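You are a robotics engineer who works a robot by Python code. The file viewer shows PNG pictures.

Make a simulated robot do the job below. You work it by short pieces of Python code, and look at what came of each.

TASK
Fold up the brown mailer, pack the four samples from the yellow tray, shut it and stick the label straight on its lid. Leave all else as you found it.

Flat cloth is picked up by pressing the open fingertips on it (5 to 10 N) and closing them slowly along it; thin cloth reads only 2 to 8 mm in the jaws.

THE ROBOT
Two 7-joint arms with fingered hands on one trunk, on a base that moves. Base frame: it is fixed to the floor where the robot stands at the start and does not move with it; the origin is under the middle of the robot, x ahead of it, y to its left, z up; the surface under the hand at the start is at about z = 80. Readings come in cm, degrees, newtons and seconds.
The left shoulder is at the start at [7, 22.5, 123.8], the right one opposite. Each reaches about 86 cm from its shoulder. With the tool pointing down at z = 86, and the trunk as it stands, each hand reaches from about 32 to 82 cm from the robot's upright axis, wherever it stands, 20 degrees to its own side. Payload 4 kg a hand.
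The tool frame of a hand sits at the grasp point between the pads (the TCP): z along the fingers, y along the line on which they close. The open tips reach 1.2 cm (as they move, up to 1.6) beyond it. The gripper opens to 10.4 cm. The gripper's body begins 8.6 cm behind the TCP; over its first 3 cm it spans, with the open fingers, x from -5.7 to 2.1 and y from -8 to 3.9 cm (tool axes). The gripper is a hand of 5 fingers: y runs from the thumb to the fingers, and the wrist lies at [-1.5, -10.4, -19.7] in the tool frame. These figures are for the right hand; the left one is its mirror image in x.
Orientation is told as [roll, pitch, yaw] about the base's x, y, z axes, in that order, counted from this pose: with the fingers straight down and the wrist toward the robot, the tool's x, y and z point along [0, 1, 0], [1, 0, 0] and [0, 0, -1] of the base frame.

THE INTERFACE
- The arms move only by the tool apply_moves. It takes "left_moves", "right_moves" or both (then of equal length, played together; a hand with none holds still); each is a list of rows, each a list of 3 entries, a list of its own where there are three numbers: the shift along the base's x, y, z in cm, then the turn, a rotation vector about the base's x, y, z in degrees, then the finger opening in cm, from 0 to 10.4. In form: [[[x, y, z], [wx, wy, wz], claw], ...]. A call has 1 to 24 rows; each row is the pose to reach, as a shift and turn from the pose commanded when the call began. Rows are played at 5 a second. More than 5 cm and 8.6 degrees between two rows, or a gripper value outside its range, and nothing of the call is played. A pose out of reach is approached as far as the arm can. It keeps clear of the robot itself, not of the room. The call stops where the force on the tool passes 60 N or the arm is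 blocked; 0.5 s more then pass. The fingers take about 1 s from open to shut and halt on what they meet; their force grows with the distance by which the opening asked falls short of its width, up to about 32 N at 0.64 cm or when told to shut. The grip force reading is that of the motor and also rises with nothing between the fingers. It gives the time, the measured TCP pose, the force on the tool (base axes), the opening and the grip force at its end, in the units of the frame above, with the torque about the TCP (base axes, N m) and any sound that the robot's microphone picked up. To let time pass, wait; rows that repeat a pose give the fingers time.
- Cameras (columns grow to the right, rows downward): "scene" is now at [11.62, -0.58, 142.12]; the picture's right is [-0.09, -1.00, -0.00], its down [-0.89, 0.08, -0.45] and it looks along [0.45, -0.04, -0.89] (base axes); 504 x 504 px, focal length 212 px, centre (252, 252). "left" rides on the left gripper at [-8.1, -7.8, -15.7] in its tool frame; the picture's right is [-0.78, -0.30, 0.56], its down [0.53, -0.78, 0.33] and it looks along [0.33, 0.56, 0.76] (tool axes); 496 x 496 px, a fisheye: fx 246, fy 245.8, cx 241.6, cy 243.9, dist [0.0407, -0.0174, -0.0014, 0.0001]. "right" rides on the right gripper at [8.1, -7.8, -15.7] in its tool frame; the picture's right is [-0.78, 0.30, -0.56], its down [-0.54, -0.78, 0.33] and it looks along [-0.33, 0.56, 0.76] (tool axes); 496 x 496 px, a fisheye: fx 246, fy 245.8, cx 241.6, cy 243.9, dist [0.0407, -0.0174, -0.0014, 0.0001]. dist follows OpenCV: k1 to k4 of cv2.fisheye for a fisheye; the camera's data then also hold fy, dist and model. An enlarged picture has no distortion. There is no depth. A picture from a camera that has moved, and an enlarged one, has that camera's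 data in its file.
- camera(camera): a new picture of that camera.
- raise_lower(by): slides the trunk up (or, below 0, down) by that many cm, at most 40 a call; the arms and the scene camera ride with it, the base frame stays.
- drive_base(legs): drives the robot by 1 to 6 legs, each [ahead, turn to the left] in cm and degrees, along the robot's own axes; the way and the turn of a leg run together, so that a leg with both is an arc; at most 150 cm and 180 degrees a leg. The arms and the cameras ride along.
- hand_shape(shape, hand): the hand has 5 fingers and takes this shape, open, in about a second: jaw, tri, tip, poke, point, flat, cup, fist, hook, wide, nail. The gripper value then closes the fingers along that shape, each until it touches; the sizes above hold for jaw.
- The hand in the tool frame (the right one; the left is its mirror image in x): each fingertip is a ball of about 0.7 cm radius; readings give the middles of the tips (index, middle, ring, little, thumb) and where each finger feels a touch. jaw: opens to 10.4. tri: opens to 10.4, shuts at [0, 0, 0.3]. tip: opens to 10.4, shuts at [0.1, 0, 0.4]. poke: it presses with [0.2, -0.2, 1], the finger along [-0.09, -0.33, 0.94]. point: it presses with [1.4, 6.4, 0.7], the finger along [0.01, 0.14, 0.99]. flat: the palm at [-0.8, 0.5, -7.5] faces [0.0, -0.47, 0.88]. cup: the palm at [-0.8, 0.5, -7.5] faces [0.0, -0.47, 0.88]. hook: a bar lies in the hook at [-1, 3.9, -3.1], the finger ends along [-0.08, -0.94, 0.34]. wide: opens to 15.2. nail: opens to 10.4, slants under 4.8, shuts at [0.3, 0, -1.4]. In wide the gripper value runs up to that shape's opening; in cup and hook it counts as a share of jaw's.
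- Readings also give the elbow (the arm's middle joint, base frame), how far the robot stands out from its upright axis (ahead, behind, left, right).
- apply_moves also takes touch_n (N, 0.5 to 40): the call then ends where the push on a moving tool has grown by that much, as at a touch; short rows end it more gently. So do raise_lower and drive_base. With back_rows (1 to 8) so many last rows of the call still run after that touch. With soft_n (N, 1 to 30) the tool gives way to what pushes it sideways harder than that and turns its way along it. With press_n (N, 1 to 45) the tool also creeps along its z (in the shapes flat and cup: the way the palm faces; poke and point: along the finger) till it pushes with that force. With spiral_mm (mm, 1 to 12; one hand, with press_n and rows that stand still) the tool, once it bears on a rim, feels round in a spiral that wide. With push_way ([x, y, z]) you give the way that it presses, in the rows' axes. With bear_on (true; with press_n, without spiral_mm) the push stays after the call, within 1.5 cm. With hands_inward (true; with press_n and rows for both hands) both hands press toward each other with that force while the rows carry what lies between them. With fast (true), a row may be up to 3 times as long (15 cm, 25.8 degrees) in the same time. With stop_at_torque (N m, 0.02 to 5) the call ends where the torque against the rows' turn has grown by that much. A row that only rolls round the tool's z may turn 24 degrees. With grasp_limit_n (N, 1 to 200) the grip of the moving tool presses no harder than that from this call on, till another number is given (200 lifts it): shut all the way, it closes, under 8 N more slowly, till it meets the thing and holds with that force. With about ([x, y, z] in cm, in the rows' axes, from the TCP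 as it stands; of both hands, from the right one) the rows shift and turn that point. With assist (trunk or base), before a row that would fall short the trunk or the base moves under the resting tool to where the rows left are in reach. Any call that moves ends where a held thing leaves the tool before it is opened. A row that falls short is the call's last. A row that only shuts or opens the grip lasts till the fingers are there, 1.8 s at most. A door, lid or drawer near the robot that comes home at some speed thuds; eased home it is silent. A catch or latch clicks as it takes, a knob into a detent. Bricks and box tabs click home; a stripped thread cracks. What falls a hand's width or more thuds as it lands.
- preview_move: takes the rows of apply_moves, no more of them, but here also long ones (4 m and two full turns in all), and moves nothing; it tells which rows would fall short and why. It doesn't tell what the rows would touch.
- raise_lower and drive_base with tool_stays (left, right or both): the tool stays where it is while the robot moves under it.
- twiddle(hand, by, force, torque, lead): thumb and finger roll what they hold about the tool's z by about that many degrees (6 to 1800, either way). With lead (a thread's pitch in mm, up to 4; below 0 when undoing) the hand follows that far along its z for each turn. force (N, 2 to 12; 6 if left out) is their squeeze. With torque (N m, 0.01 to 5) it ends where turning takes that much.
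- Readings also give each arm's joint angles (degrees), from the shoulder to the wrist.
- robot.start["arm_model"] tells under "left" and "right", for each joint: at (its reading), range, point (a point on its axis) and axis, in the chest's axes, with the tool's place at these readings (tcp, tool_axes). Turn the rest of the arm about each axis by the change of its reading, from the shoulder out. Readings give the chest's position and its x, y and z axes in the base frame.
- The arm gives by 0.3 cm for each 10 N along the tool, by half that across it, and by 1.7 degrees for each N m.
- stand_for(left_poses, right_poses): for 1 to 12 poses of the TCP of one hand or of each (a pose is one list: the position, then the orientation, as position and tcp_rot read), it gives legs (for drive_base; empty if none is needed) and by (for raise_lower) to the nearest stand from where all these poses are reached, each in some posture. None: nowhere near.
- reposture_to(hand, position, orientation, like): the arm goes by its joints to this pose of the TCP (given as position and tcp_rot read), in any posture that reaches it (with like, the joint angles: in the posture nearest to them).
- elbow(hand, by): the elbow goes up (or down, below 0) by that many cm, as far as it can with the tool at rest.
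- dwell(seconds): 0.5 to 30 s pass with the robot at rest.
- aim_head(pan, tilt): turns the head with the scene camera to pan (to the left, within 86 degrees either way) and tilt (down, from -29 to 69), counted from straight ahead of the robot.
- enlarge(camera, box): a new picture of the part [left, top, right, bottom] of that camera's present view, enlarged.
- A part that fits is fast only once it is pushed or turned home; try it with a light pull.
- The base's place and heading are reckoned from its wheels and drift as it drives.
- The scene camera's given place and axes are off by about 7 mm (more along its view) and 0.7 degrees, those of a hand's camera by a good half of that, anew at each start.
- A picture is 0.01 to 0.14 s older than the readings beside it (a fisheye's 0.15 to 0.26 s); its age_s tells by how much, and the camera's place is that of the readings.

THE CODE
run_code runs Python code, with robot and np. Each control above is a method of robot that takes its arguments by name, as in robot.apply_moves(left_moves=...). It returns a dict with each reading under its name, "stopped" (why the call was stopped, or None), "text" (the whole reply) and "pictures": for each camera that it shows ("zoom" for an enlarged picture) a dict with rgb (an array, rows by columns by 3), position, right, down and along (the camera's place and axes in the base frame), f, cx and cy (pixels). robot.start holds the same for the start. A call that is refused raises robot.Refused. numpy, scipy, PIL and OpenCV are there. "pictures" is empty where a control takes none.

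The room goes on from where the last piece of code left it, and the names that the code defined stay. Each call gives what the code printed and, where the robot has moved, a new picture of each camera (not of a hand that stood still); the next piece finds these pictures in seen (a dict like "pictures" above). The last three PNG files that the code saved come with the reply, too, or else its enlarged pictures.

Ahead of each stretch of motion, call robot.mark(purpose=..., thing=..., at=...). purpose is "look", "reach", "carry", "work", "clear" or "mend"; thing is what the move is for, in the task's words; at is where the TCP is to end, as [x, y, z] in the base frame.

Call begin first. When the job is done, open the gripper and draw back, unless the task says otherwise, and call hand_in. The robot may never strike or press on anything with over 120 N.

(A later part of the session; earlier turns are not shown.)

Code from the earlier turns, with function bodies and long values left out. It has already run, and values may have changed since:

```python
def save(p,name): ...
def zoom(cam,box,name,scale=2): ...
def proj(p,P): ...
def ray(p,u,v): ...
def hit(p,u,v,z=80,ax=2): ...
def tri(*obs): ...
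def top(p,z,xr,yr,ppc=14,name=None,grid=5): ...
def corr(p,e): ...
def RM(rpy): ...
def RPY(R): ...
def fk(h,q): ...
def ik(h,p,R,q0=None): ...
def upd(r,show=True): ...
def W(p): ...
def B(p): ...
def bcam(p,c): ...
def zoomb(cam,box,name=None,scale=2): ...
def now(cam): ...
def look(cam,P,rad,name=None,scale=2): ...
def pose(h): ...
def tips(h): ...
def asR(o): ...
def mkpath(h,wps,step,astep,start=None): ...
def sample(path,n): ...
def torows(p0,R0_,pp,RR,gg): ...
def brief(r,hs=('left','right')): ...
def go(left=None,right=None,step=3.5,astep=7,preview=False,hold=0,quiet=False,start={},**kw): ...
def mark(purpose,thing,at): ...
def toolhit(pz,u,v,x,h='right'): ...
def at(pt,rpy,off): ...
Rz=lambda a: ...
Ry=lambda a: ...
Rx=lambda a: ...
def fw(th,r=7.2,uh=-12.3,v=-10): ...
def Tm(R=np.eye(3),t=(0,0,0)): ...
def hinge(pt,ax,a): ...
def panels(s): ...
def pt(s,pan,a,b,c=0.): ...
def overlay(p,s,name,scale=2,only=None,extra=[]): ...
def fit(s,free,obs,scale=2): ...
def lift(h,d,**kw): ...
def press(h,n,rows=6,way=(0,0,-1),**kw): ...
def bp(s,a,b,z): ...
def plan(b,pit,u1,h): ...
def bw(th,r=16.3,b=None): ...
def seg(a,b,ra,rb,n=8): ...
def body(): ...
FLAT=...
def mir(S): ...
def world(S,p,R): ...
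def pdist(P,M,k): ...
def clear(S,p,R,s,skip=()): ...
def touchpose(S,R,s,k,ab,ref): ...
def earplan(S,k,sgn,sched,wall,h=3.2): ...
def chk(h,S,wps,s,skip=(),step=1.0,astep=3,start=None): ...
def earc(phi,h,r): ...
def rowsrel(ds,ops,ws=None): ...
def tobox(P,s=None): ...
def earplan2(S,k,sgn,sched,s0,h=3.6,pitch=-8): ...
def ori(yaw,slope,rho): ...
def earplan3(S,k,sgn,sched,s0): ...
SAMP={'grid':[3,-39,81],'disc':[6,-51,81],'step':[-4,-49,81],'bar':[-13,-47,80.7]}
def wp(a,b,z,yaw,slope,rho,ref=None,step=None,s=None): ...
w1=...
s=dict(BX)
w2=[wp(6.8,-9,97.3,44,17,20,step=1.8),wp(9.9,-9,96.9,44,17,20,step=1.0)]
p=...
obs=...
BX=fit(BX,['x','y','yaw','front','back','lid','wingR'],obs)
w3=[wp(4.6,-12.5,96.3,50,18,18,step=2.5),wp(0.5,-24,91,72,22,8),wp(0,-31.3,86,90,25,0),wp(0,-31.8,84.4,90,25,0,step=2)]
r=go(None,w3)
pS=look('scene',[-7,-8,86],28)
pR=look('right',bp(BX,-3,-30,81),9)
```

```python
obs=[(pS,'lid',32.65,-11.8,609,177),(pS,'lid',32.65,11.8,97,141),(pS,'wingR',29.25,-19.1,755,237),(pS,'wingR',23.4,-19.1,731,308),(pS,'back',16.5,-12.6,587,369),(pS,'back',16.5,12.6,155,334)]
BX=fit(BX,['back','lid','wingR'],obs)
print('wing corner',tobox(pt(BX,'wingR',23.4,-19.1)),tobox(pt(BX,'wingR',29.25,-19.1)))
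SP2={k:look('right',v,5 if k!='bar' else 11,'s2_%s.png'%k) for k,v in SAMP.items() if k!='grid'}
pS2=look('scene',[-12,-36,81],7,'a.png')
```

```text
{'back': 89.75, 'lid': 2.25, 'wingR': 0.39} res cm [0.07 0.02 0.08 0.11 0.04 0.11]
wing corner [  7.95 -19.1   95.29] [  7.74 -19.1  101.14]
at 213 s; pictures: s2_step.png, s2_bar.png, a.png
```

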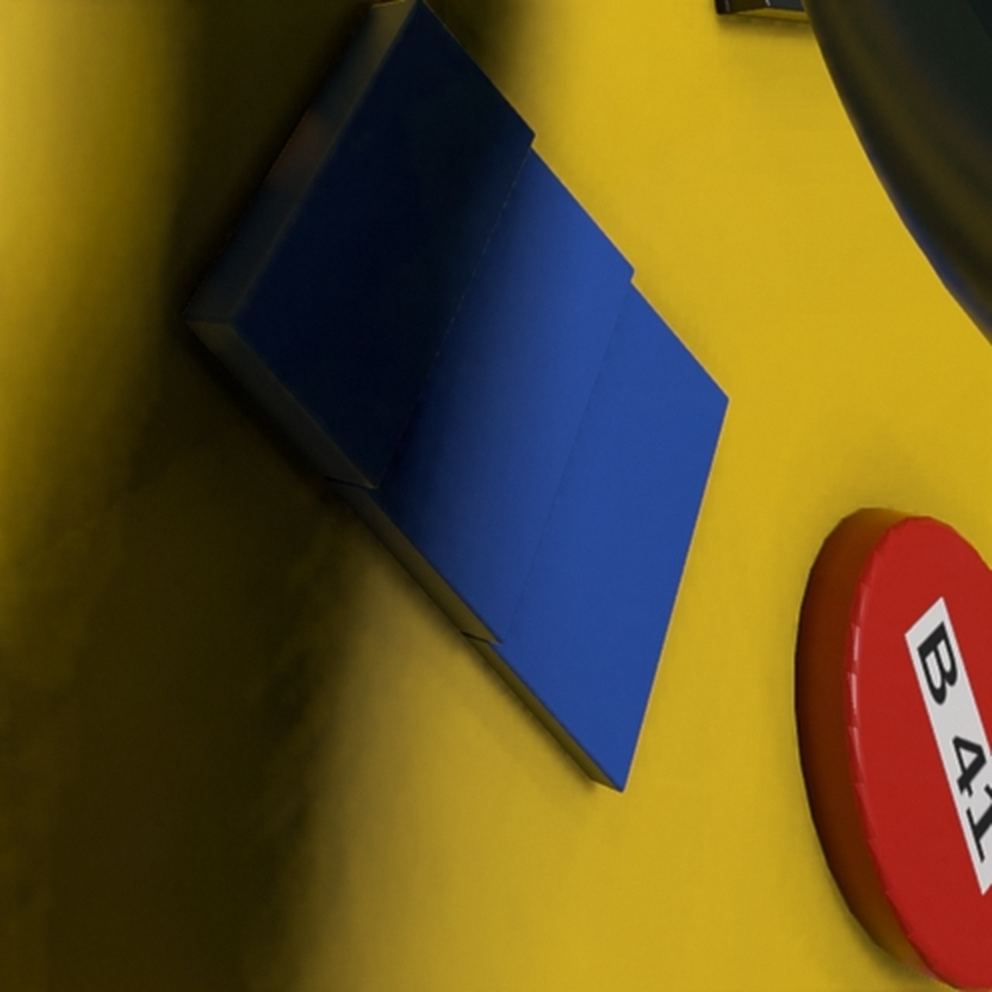

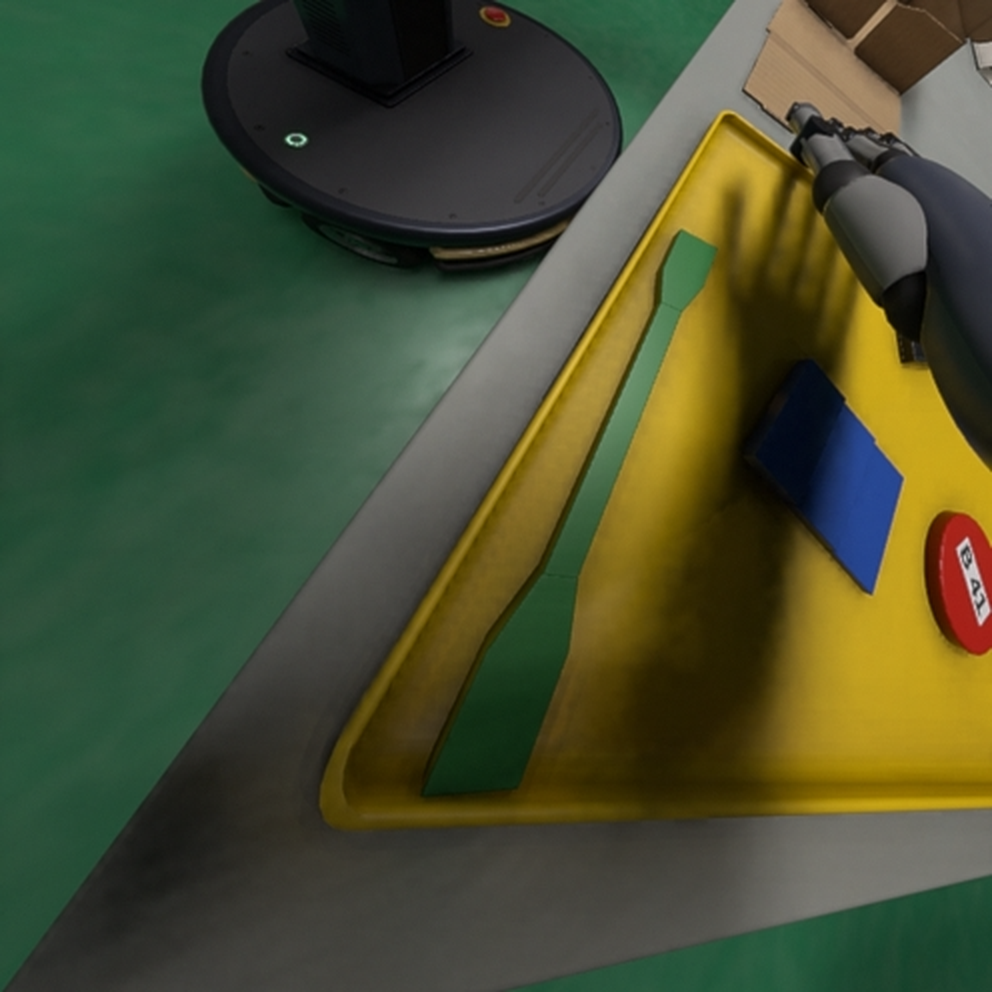

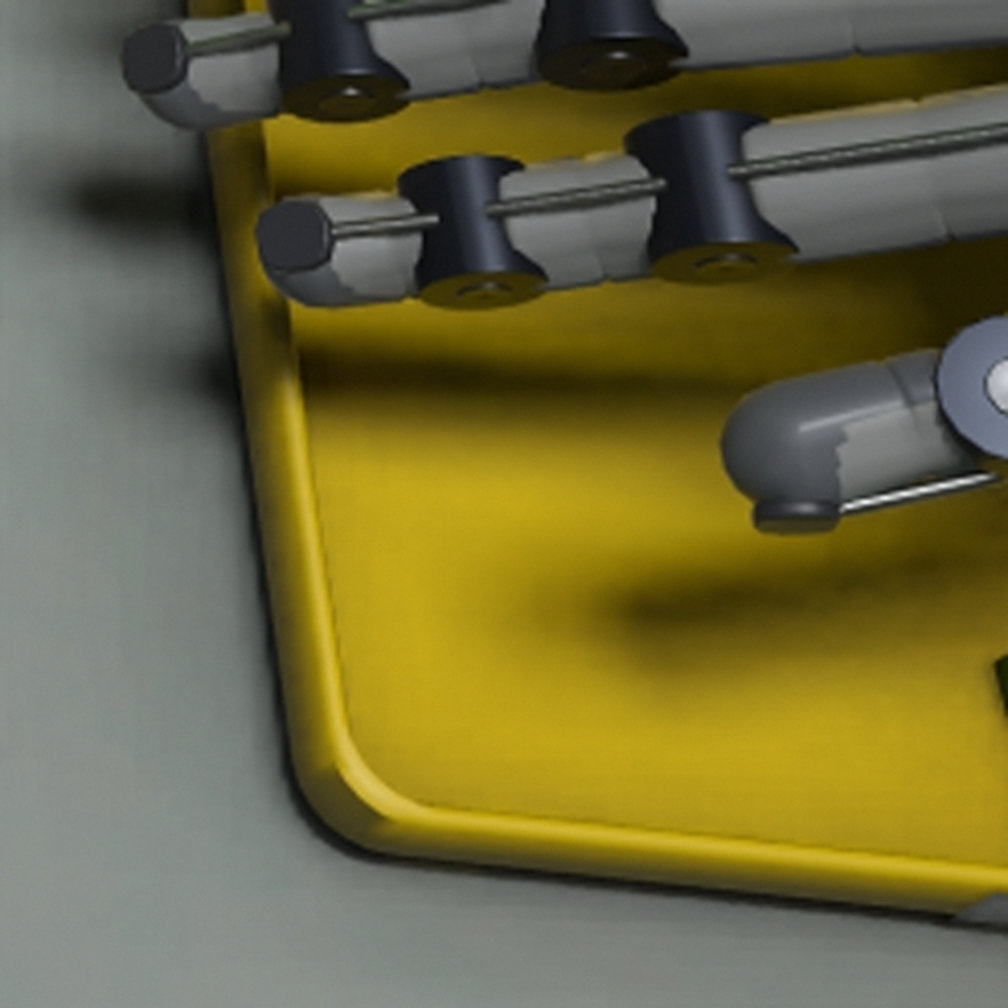

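```python
X,e=tri((pS2,358/2,785/2),(pR,243/2,517/2)); print('rim corner',X,e,tobox(X))
print('rim further',hit(pS2,265/2,200/2,X[2]),tobox(hit(pS2,265/2,200/2,X[2])),'base',hit(pS2,305/2,800/2,80.05))
ea=Rz(BX['yaw'])@[1,0,0]; eb=Rz(BX['yaw'])@[0,1,0]
pl,Rl=pose('left'); print('thumb',tobox(pl+Rl@[-3.06,3.42,-5.28]),'little',tobox(pl+Rl@[5.35,3.25,-6.83]))
mark('work','mailer, rocked to lift its right flap',pl+0.7*eb)
r=go([(pl+0.75*eb,None)],None,step=0.25,hold=2,press_n=22,push_way=[0,0,-1],bear_on=True)
pS=look('scene',[-7,-8,86],28); overlay(pS,BX,'a.png')
pR=look('right',bp(BX,-3,-30,81),9); overlay(pR,BX,'b.png')
```

```text
rim corner [-15.56 -33.36  81.36] [0.12, 0.12] [ -7.75 -34.27  81.36]
rim further [ -8.2  -33.49  81.36] [ -0.38 -34.24  81.36] base [-15.47 -33.28  80.05]
thumb [-6.15 12.89 88.2 ] little [ 2.09 10.9  87.03]
t 214.6 stopped: None
  left [-11.9   14.42  81.24] [ -18.4  -27.4 -102. ] F [-2.04 -1.68 22.7 ] T [-0.08 -0.37 -0.07] w 9.6 gf 0.1 q [  18.   34.  -22.   74.  101. -105.  -87.]
  right [ -9.13 -41.6   81.45] [-0.4 -5.7 88.2] F [0.68 0.18 0.  ] T [ 0.03 -0.01 -0.01] w 0.0 gf 0.1 q [  6.  61. -21.  90. 104. -72. -89.]
  | left_mean force: [-4.14, -1.23, 22.19]
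  | left_still pressing with: 22
  | left_touch: [-, -, -, [5.36, 3.28, -6.96], [-2.9, 3.56, -5.34]]
  | right_mean force: [-0.1, 0.31, 0.07]
  | left joints allow a turn about the tool's z of: [90.0, -240.0]
at 215 s; pictures: scene, left, a.png, b.png
```

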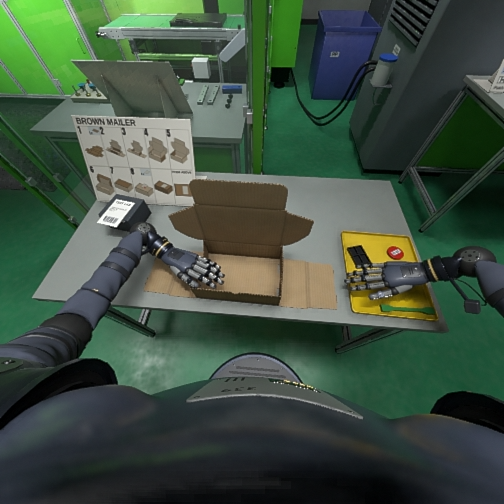

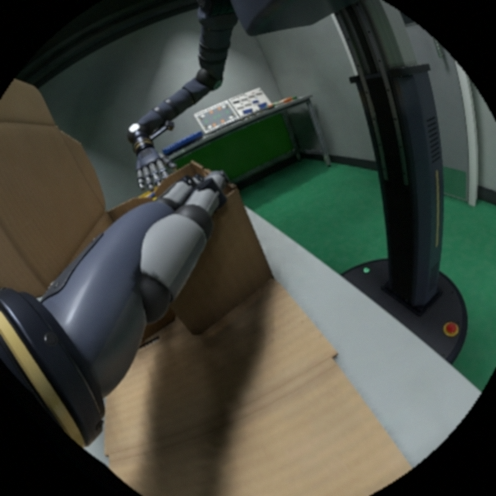

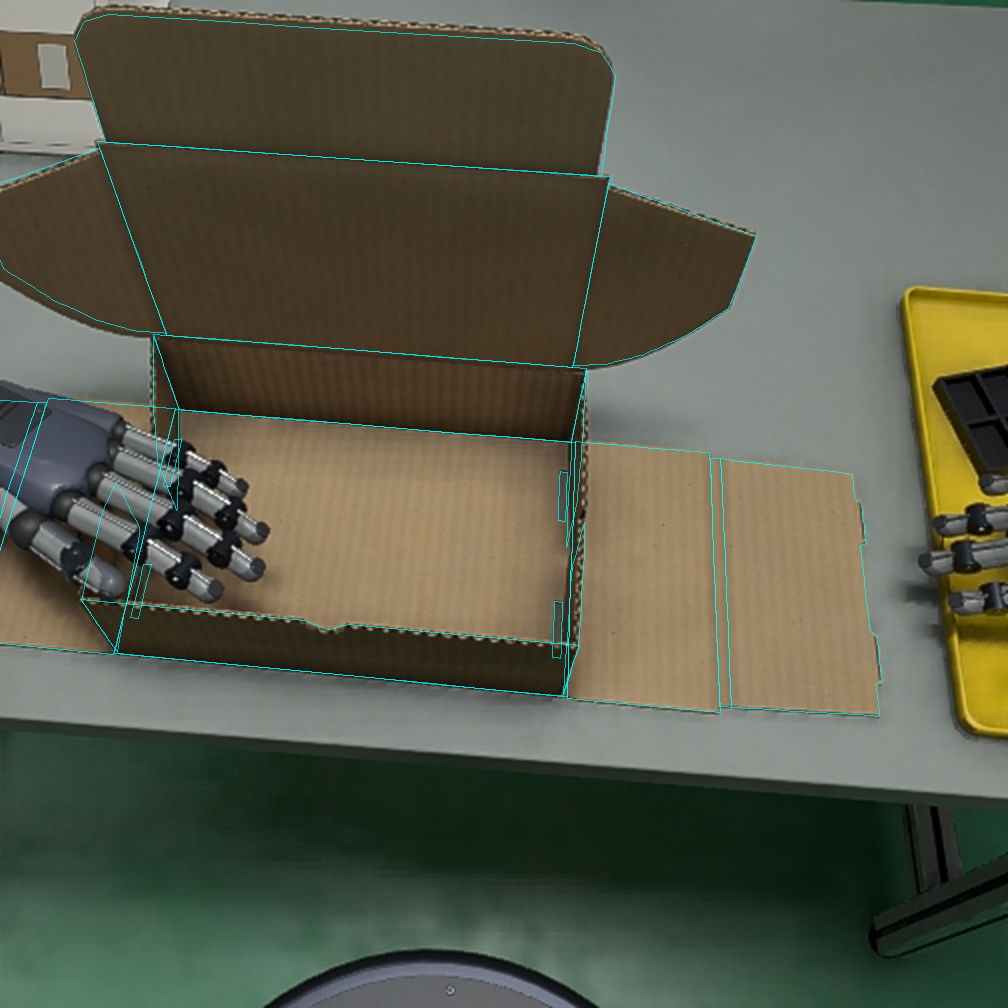

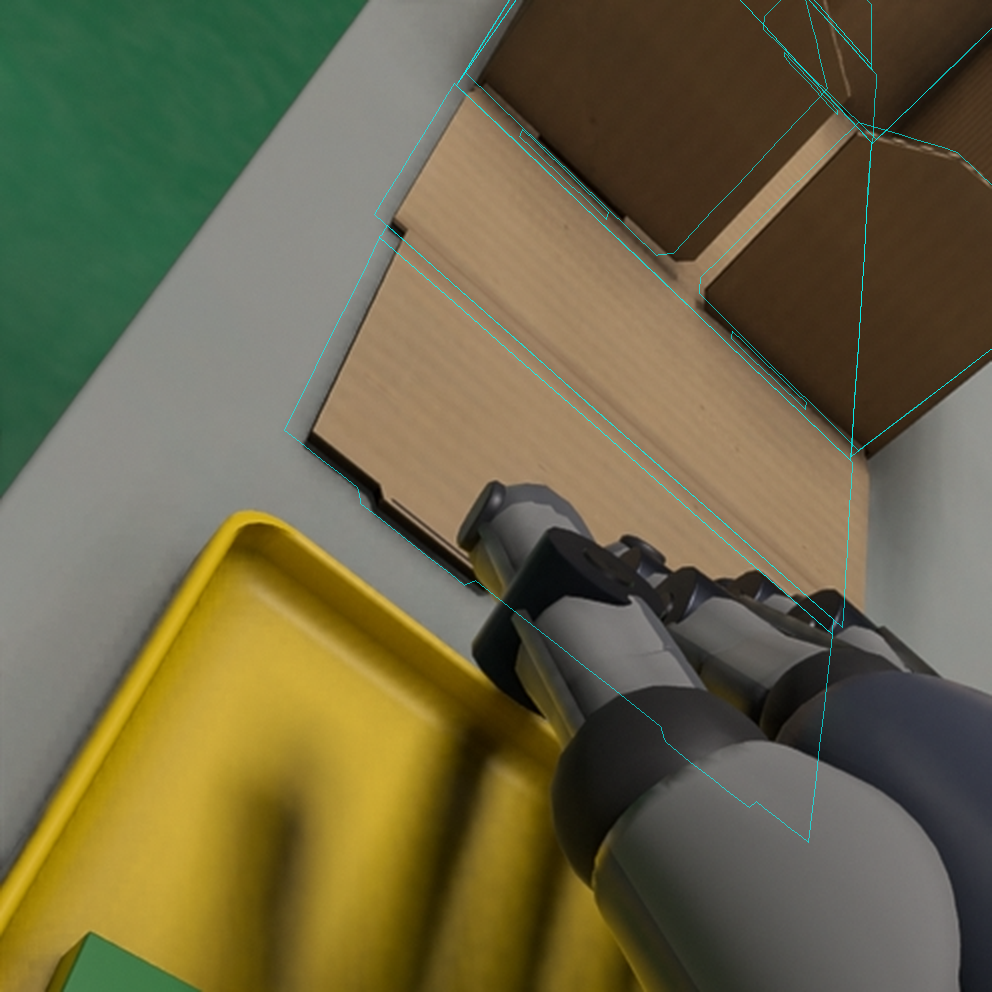

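```python
pl,Rl=pose('left')
r=go([(pl+0.65*eb+0.1*ea,None)],None,step=0.25,hold=2,press_n=22,push_way=[0,0,-1],bear_on=True)
pS=look('scene',[-7,-4,86],24); overlay(pS,BX,'a.png')
pR=look('right',bp(BX,-3,-30,81),9); overlay(pR,BX,'b.png')
```

```text
t 216.1 stopped: None
  left [-11.82  15.08  81.27] [ -18.1  -27.4 -102.2] F [-5.8  -1.55 22.8 ] T [-0.12 -0.71 -0.04] w 9.6 gf 0.0 q [  18.   34.  -21.   74.  101. -105.  -88.]
  right [ -9.14 -41.61  81.44] [-0.4 -5.8 88.2] F [-0.65 -0.28  0.8 ] T [0.01 0.01 0.04] w 0.0 gf 0.0 q [  6.  61. -21.  90. 104. -72. -89.]
  | left_mean force: [-5.91, -1.19, 22.05]
  | left_still pressing with: 22
  | left_touch: [-, -, -, [5.33, 3.31, -6.92], [-2.72, 3.52, -5.35]]
  | right_mean force: [-0.14, 0.15, 0.08]
  | left joints allow a turn about the tool's z of: [90.0, -240.0]
at 216 s; pictures: scene, left, a.png, b.png
```

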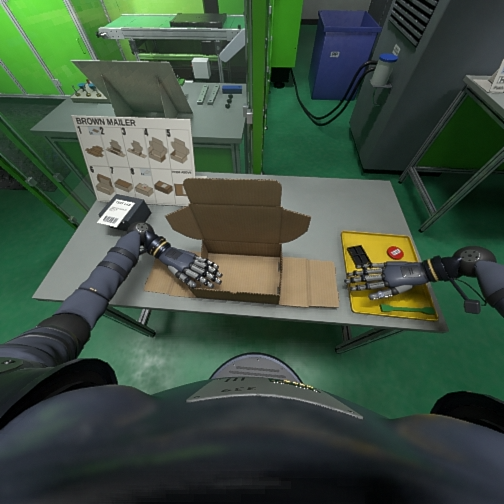

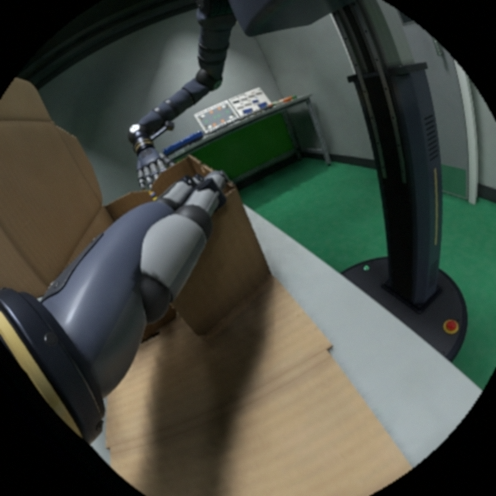

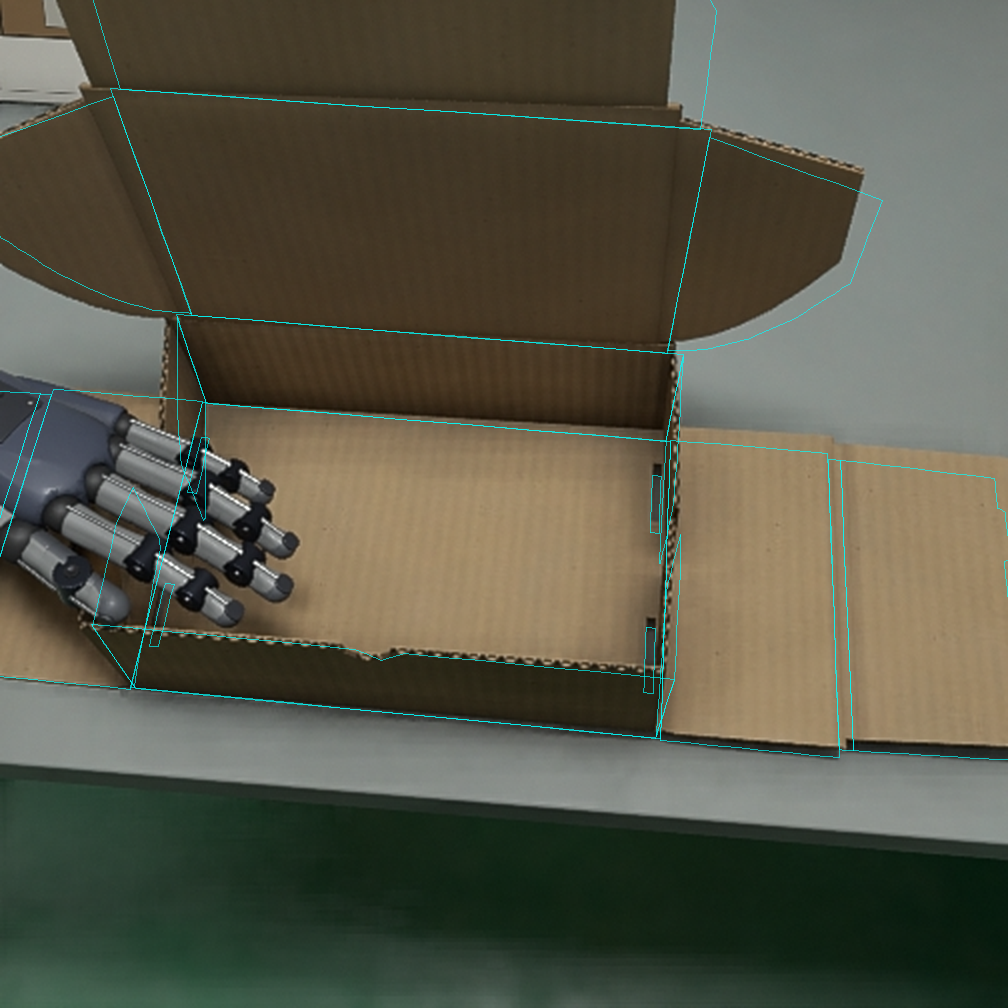

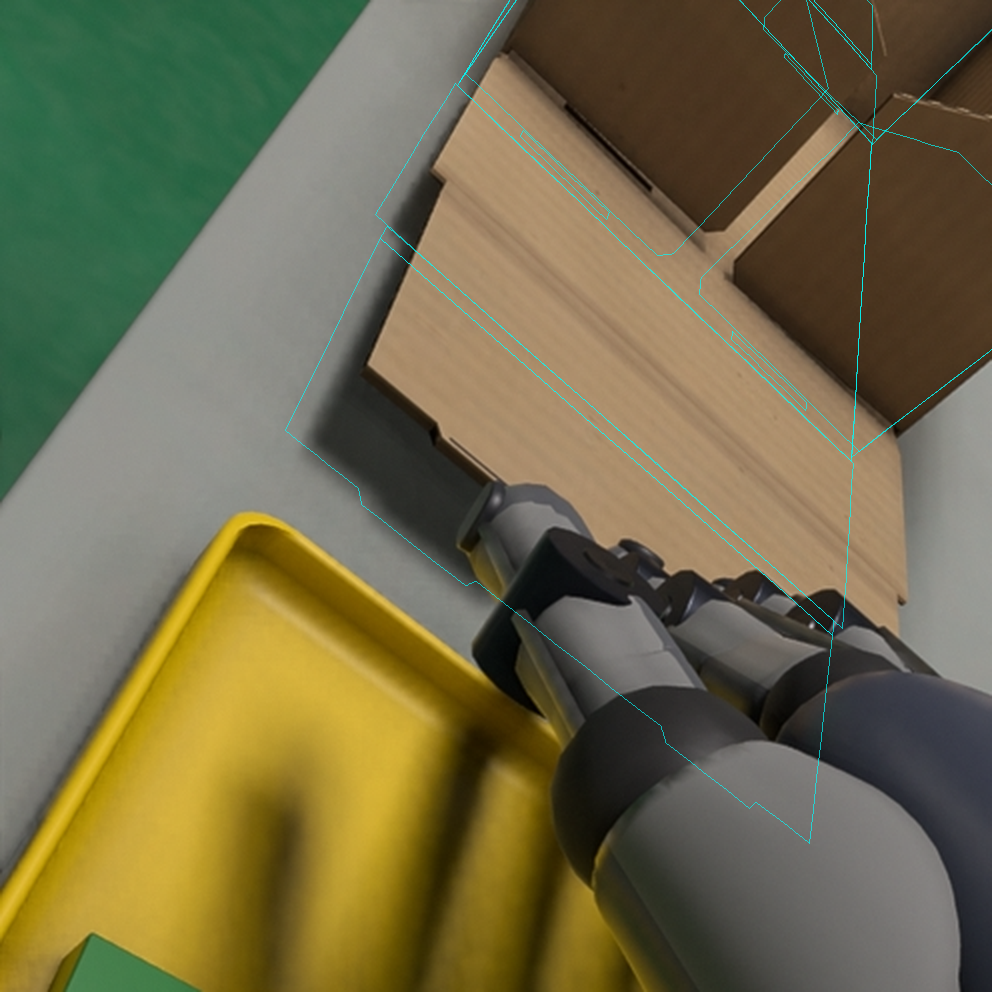

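```python
s=dict(BX); s['roll']=-3; s['z']=0.65
obs=[(pS,'lid',32.65,-11.8,681,105),(pS,'lid',32.65,11.8,84,87),(pS,'wingR',29.25,-19.1,864,170),(pS,'sideR',-8.28,-21.25,843,748),(pS,'sideR',8.28,-21.25,832,436),(pS,'floor',-8.2,12.85,132,688),(pS,'front',-16.5,-12.6,668,668)]
s=fit(s,['x','y','z','roll','yaw','lid','front'],obs); print(pt(s,'inR',0,-29.95))
# right camera: shift of the corner against its flat position
P0=hit(pR,308/2,441/2,80.15); d=ray(pR,367/2,367/2); o=pR['position']; t=((P0[:2]-o[:2])@d[:2])/(d[:2]@d[:2]); print('corner now',o+t*d,'flat',P0)
print([tobox(t).round(2) for t in tips('right')])
```

```text
{'x': -7.01, 'y': 0.76, 'z': 0.41, 'roll': -2.77, 'yaw': -1.11, 'lid': 1.61, 'front': 88.71} res cm [0.04 0.06 0.1  0.17 0.1  0.01 0.04]
[ -7.59 -29.15  81.96]
corner now [-14.87 -28.93  82.32] flat [-14.85 -28.94  80.15]
[array([ -2.32, -33.24,  84.41]), array([ -0.12, -32.07,  84.4 ]), array([  2.2 , -32.93,  84.83]), array([  4.4 , -35.26,  85.83]), array([ -5.11, -37.31,  86.69])]
at 216 s; pictures: none, as the robot has not moved
```

```python
BX.update(x=-7.05,y=0.75,yaw=-1.15)
w=[wp(0,-31.4,82.6,90,27,0),wp(0,-30.9,81.4,90,28,0),wp(0,-30.0,81.05,90,27,0),wp(0,-27.6,81.05,90,23,0)]
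mark('reach','right side flap of the mailer',w[-1][0])
r=go(None,w,step=0.9,touch_n=6)
print([tobox(t).round(2) for t in tips('right')])
pS=look('scene',[-7,-22,83],14); overlay(pS,BX,'a.png')
pR=look('right',bp(BX,-3,-27,82),9); overlay(pR,BX,'b.png')
```

```text
t 219.1 stopped: stopped in row 8 (right hand): the force on the tool changed by as much as was asked; the commanded pose now lies on the row's line, as far along as the tool got
  left [-11.78  15.11  81.23] [ -18.1  -27.5 -102.3] F [-3.92 -2.39 22.8 ] T [-0.11 -0.73 -0.02] w 9.6 gf 0.0 q [  18.   34.  -21.   73.  101. -105.  -88.]
  right [ -8.81 -38.35  77.94] [ 0.  -5.8 88.5] F [ 0.01 -0.41 -0.4 ] T [-0.01  0.01 -0.01] w 0.0 gf 0.0 q [  7.  55. -24.  89.  99. -71. -88.]
  | left_still pressing with: 22
  | left_touch: [-, -, -, [5.34, 3.3, -6.89], [-2.91, 3.48, -5.28]]
  | right joints allow a turn about the tool's z of: [200.0, -120.0]
  | stopped in row 8 (right hand): the force on the tool changed by as much as was asked; the commanded pose now lies on the row's line, as far along as the tool got
[array([ -2.14, -29.95,  81.08]), array([  0.22, -28.81,  80.88]), array([  2.36, -29.67,  81.31]), array([  4.58, -31.99,  82.3 ]), array([ -4.92, -34.08,  83.21])]
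at 219 s; pictures: scene, right, a.png, b.png
```

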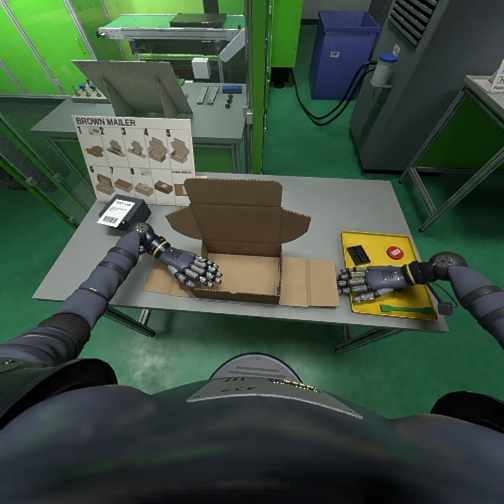

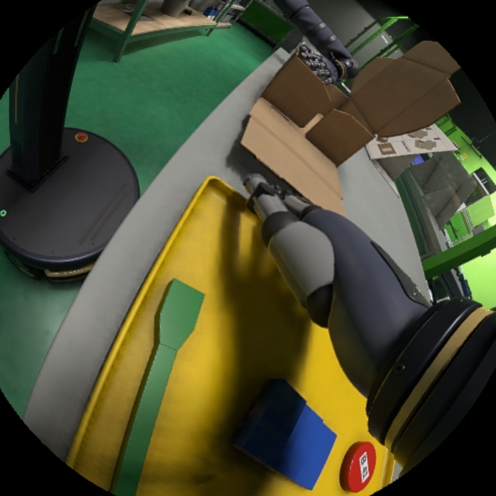

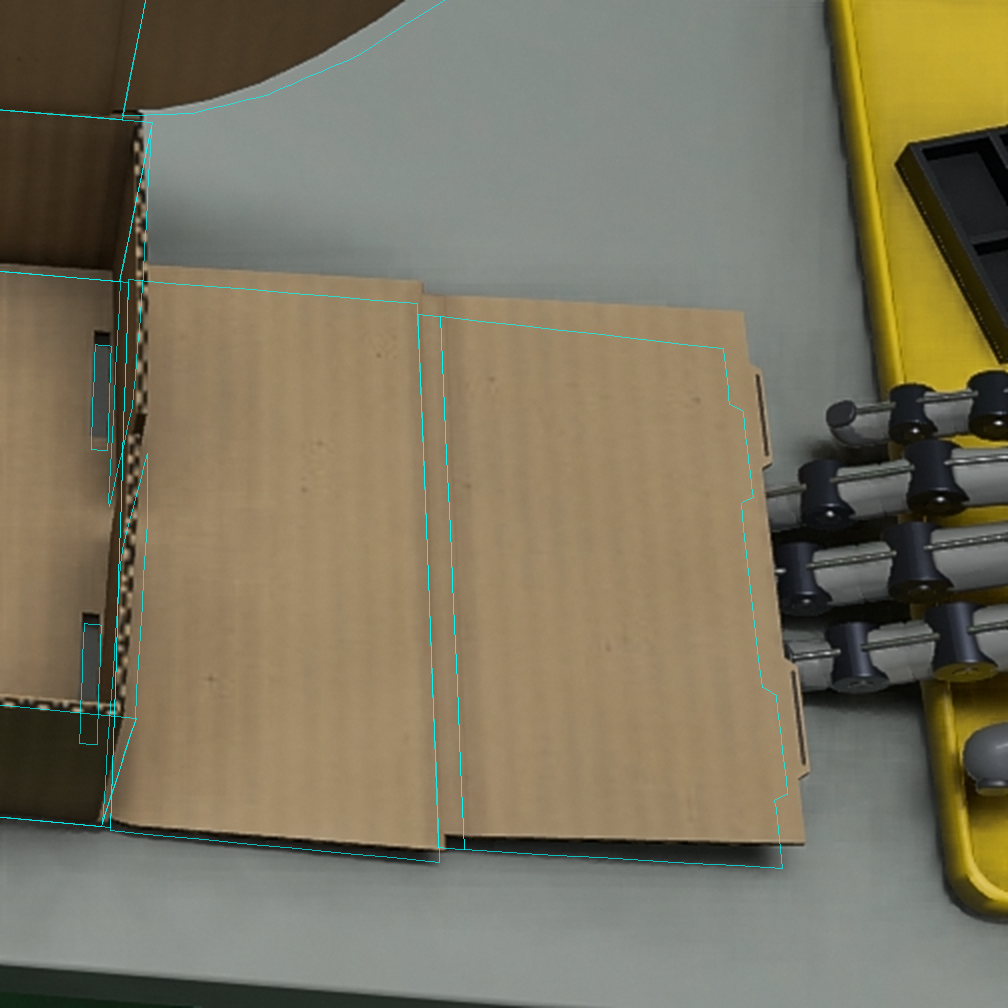

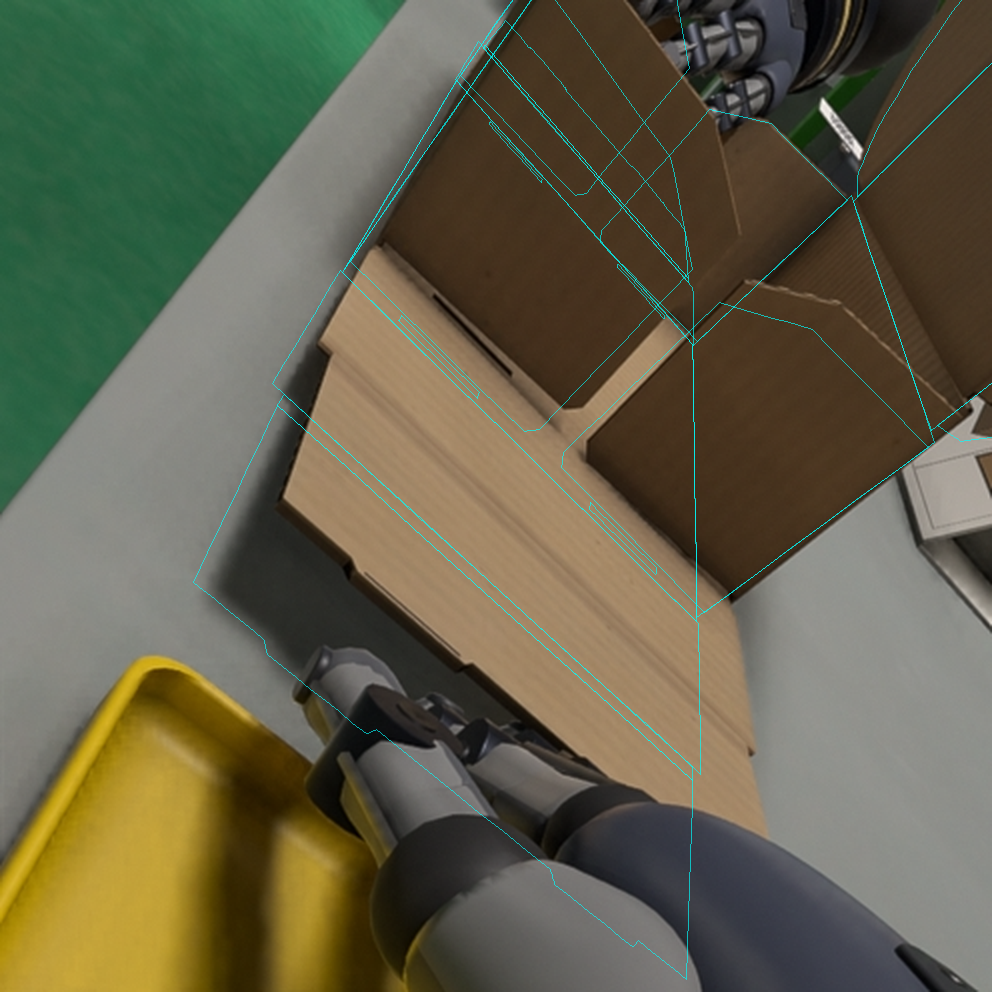

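```python
r=go(None,[wp(0,-27.2,81.5,90,22,0)],step=0.9,quiet=True)
pl,Rl=pose('left')
mark('work','mailer, held flat by its left ears',pl-2.1*eb)
r=go([(pl-2.1*eb-0.1*ea,None)],None,step=0.35,hold=2,press_n=26,push_way=[0,0,-1],bear_on=True)
pl,Rl=pose('left'); print('thumb',tobox(pl+Rl@[-3.06,3.42,-5.28]),'little',tobox(pl+Rl@[5.35,3.25,-6.83]))
s=dict(BX); s['sideR']=12
pS=look('scene',[-7,-7,86],27); overlay(pS,s,'a.png')
pR=look('right',bp(BX,-3,-22,82),10); overlay(pR,s,'b.png')
```

```text
t 222.8 stopped: None
  left [-11.8   13.15  81.37] [ -18.8  -27.7 -101.8] F [ 1.99  1.46 23.3 ] T [-0.24 -0.1  -0.03] w 9.6 gf 0.1 q [  18.   32.  -22.   75.  101. -104.  -86.]
  right [ -9.06 -36.58  77.97] [-0.1 -8.7 88.9] F [ 0.7   0.08 -1.2 ] T [-0.    0.01  0.  ] w 0.0 gf 0.2 q [  7.  54. -24.  89. 100. -71. -89.]
  | left_mean force: [1.45, 1.16, 25.54]
  | left_still pressing with: 26
  | left_touch: [-, -, -, [5.42, 3.43, -6.9], [-2.9, 3.32, -5.46]]
  | right_mean force: [-0.48, -0.28, -0.5]
  | right_touch: [-, [-0.97, 9.03, -4.61], -, -, -]
  | left joints allow a turn about the tool's z of: [90.0, -230.0]
thumb [-6.22 12.28 88.26] little [ 2.02 10.3  87.08]
at 223 s; pictures: scene, right, left, a.png, b.png
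```

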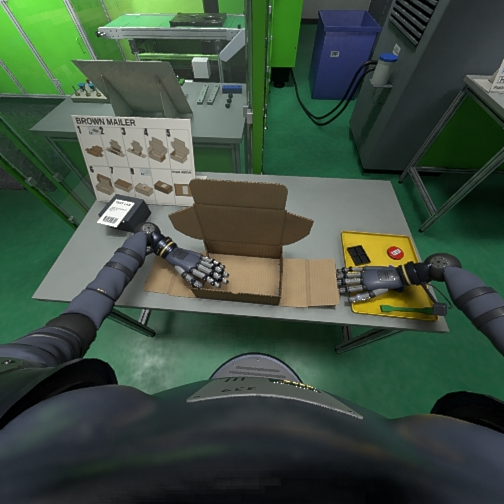

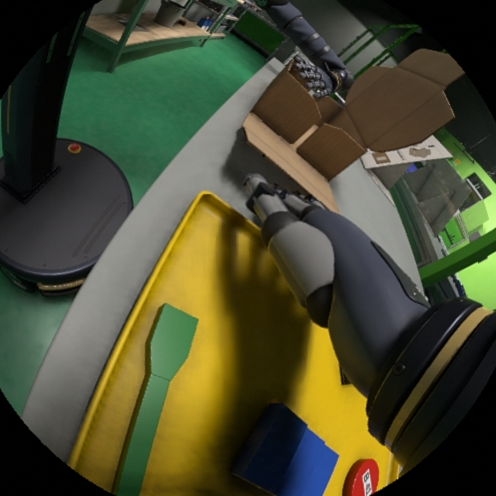

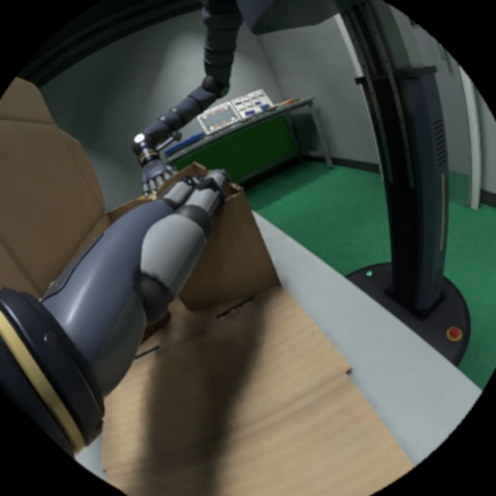

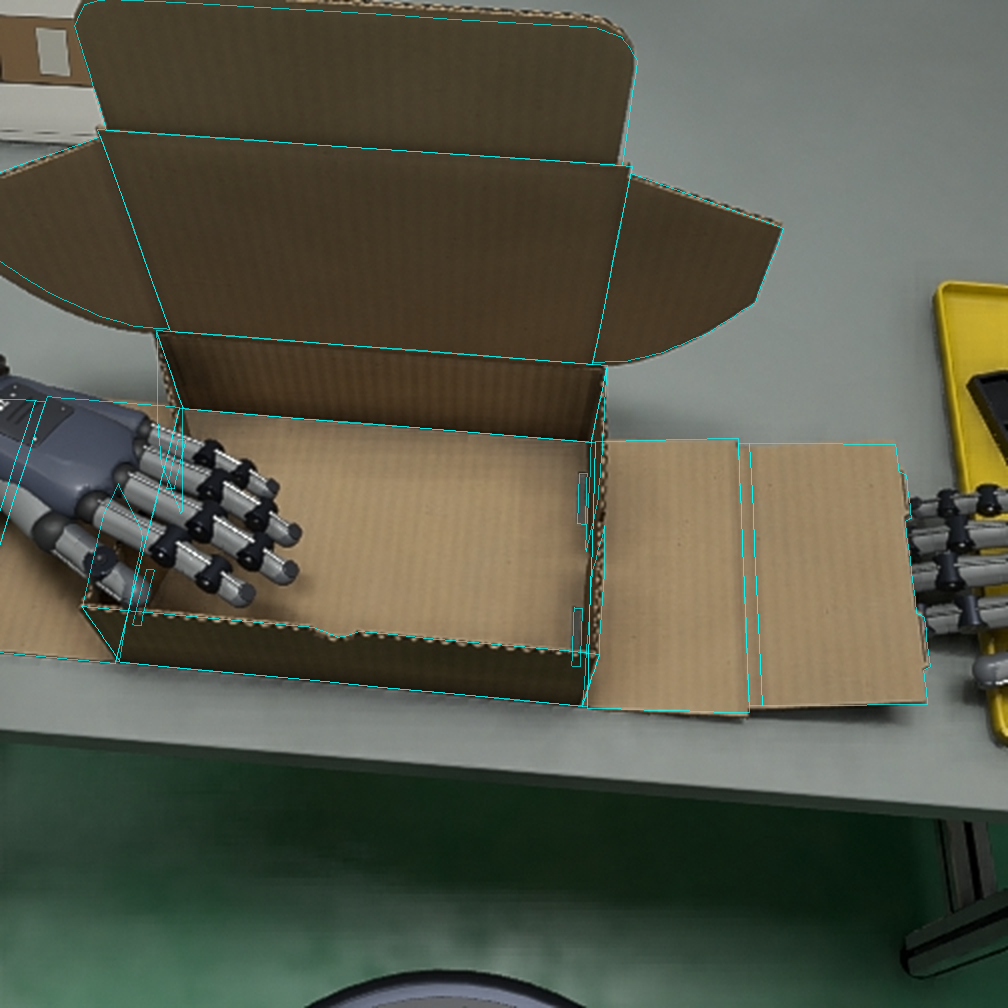

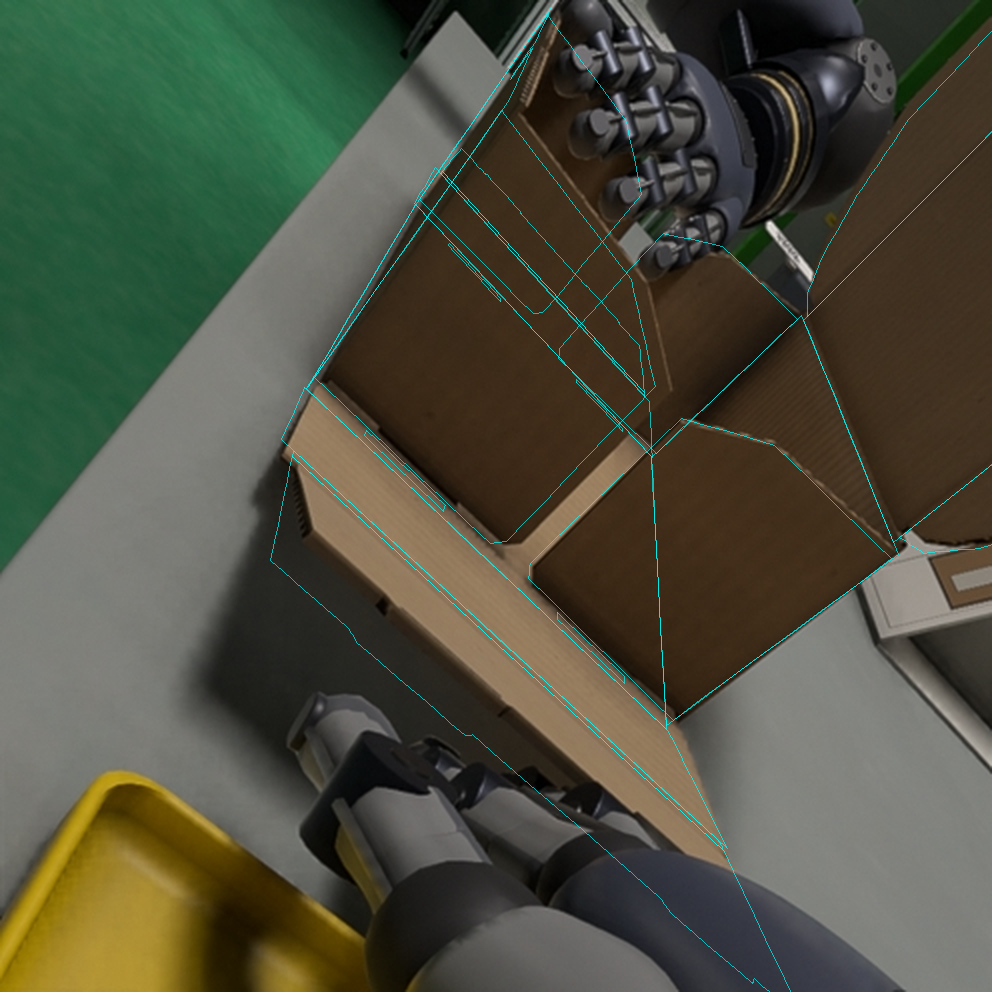

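```python
def arcR(chi,rc,slope,a=0,step=None): return wp(a,-12.85-rc*np.cos(np.radians(chi)),80.15+rc*np.sin(np.radians(chi)),90,slope,0,step=step)
w=[arcR(15,13.9,21),arcR(28,13.7,19),arcR(42,13.6,17),arcR(55,13.6,15)]
mark('work','right side wall of the mailer',arcR(100,14.2,11)[0])
r=go(None,w,step=1.6)
s=dict(BX); s['sideR']=48; s['spR']=12; s['inR']=12
pS=look('scene',[-7,-7,86],27); overlay(pS,s,'a.png')
pR=look('right',bp(BX,3,-18,90),11); overlay(pR,s,'b.png')
pL=look('left',bp(BX,6,-18,92),10); overlay(pL,s,'c.png')
```

```text
t 225.4 stopped: None
  left [-11.82  13.09  81.33] [ -19.1  -27.5 -101.7] F [ 0.59 -0.67 25.2 ] T [-0.11 -0.18 -0.09] w 9.6 gf 0.2 q [  18.   32.  -22.   74.  101. -104.  -86.]
  right [ -8.54 -29.56  86.81] [  0.4 -15.5  88.9] F [-0.44 -1.46  0.1 ] T [ 0.05  0.02 -0.04] w 0.0 gf 0.1 q [ 10.  54. -22. 103. 104. -71. -75.]
  | left_still pressing with: 26
  | left_touch: [-, -, -, [5.45, 3.41, -6.83], [-3.05, 3.26, -5.39]]
  | right_touch: [-, [-0.99, 11.34, -1.75], -, -, -]
  | right joints allow a turn about the tool's z of: [150.0, -140.0]
at 225 s; pictures: scene, right, a.png, b.png, c.png
```

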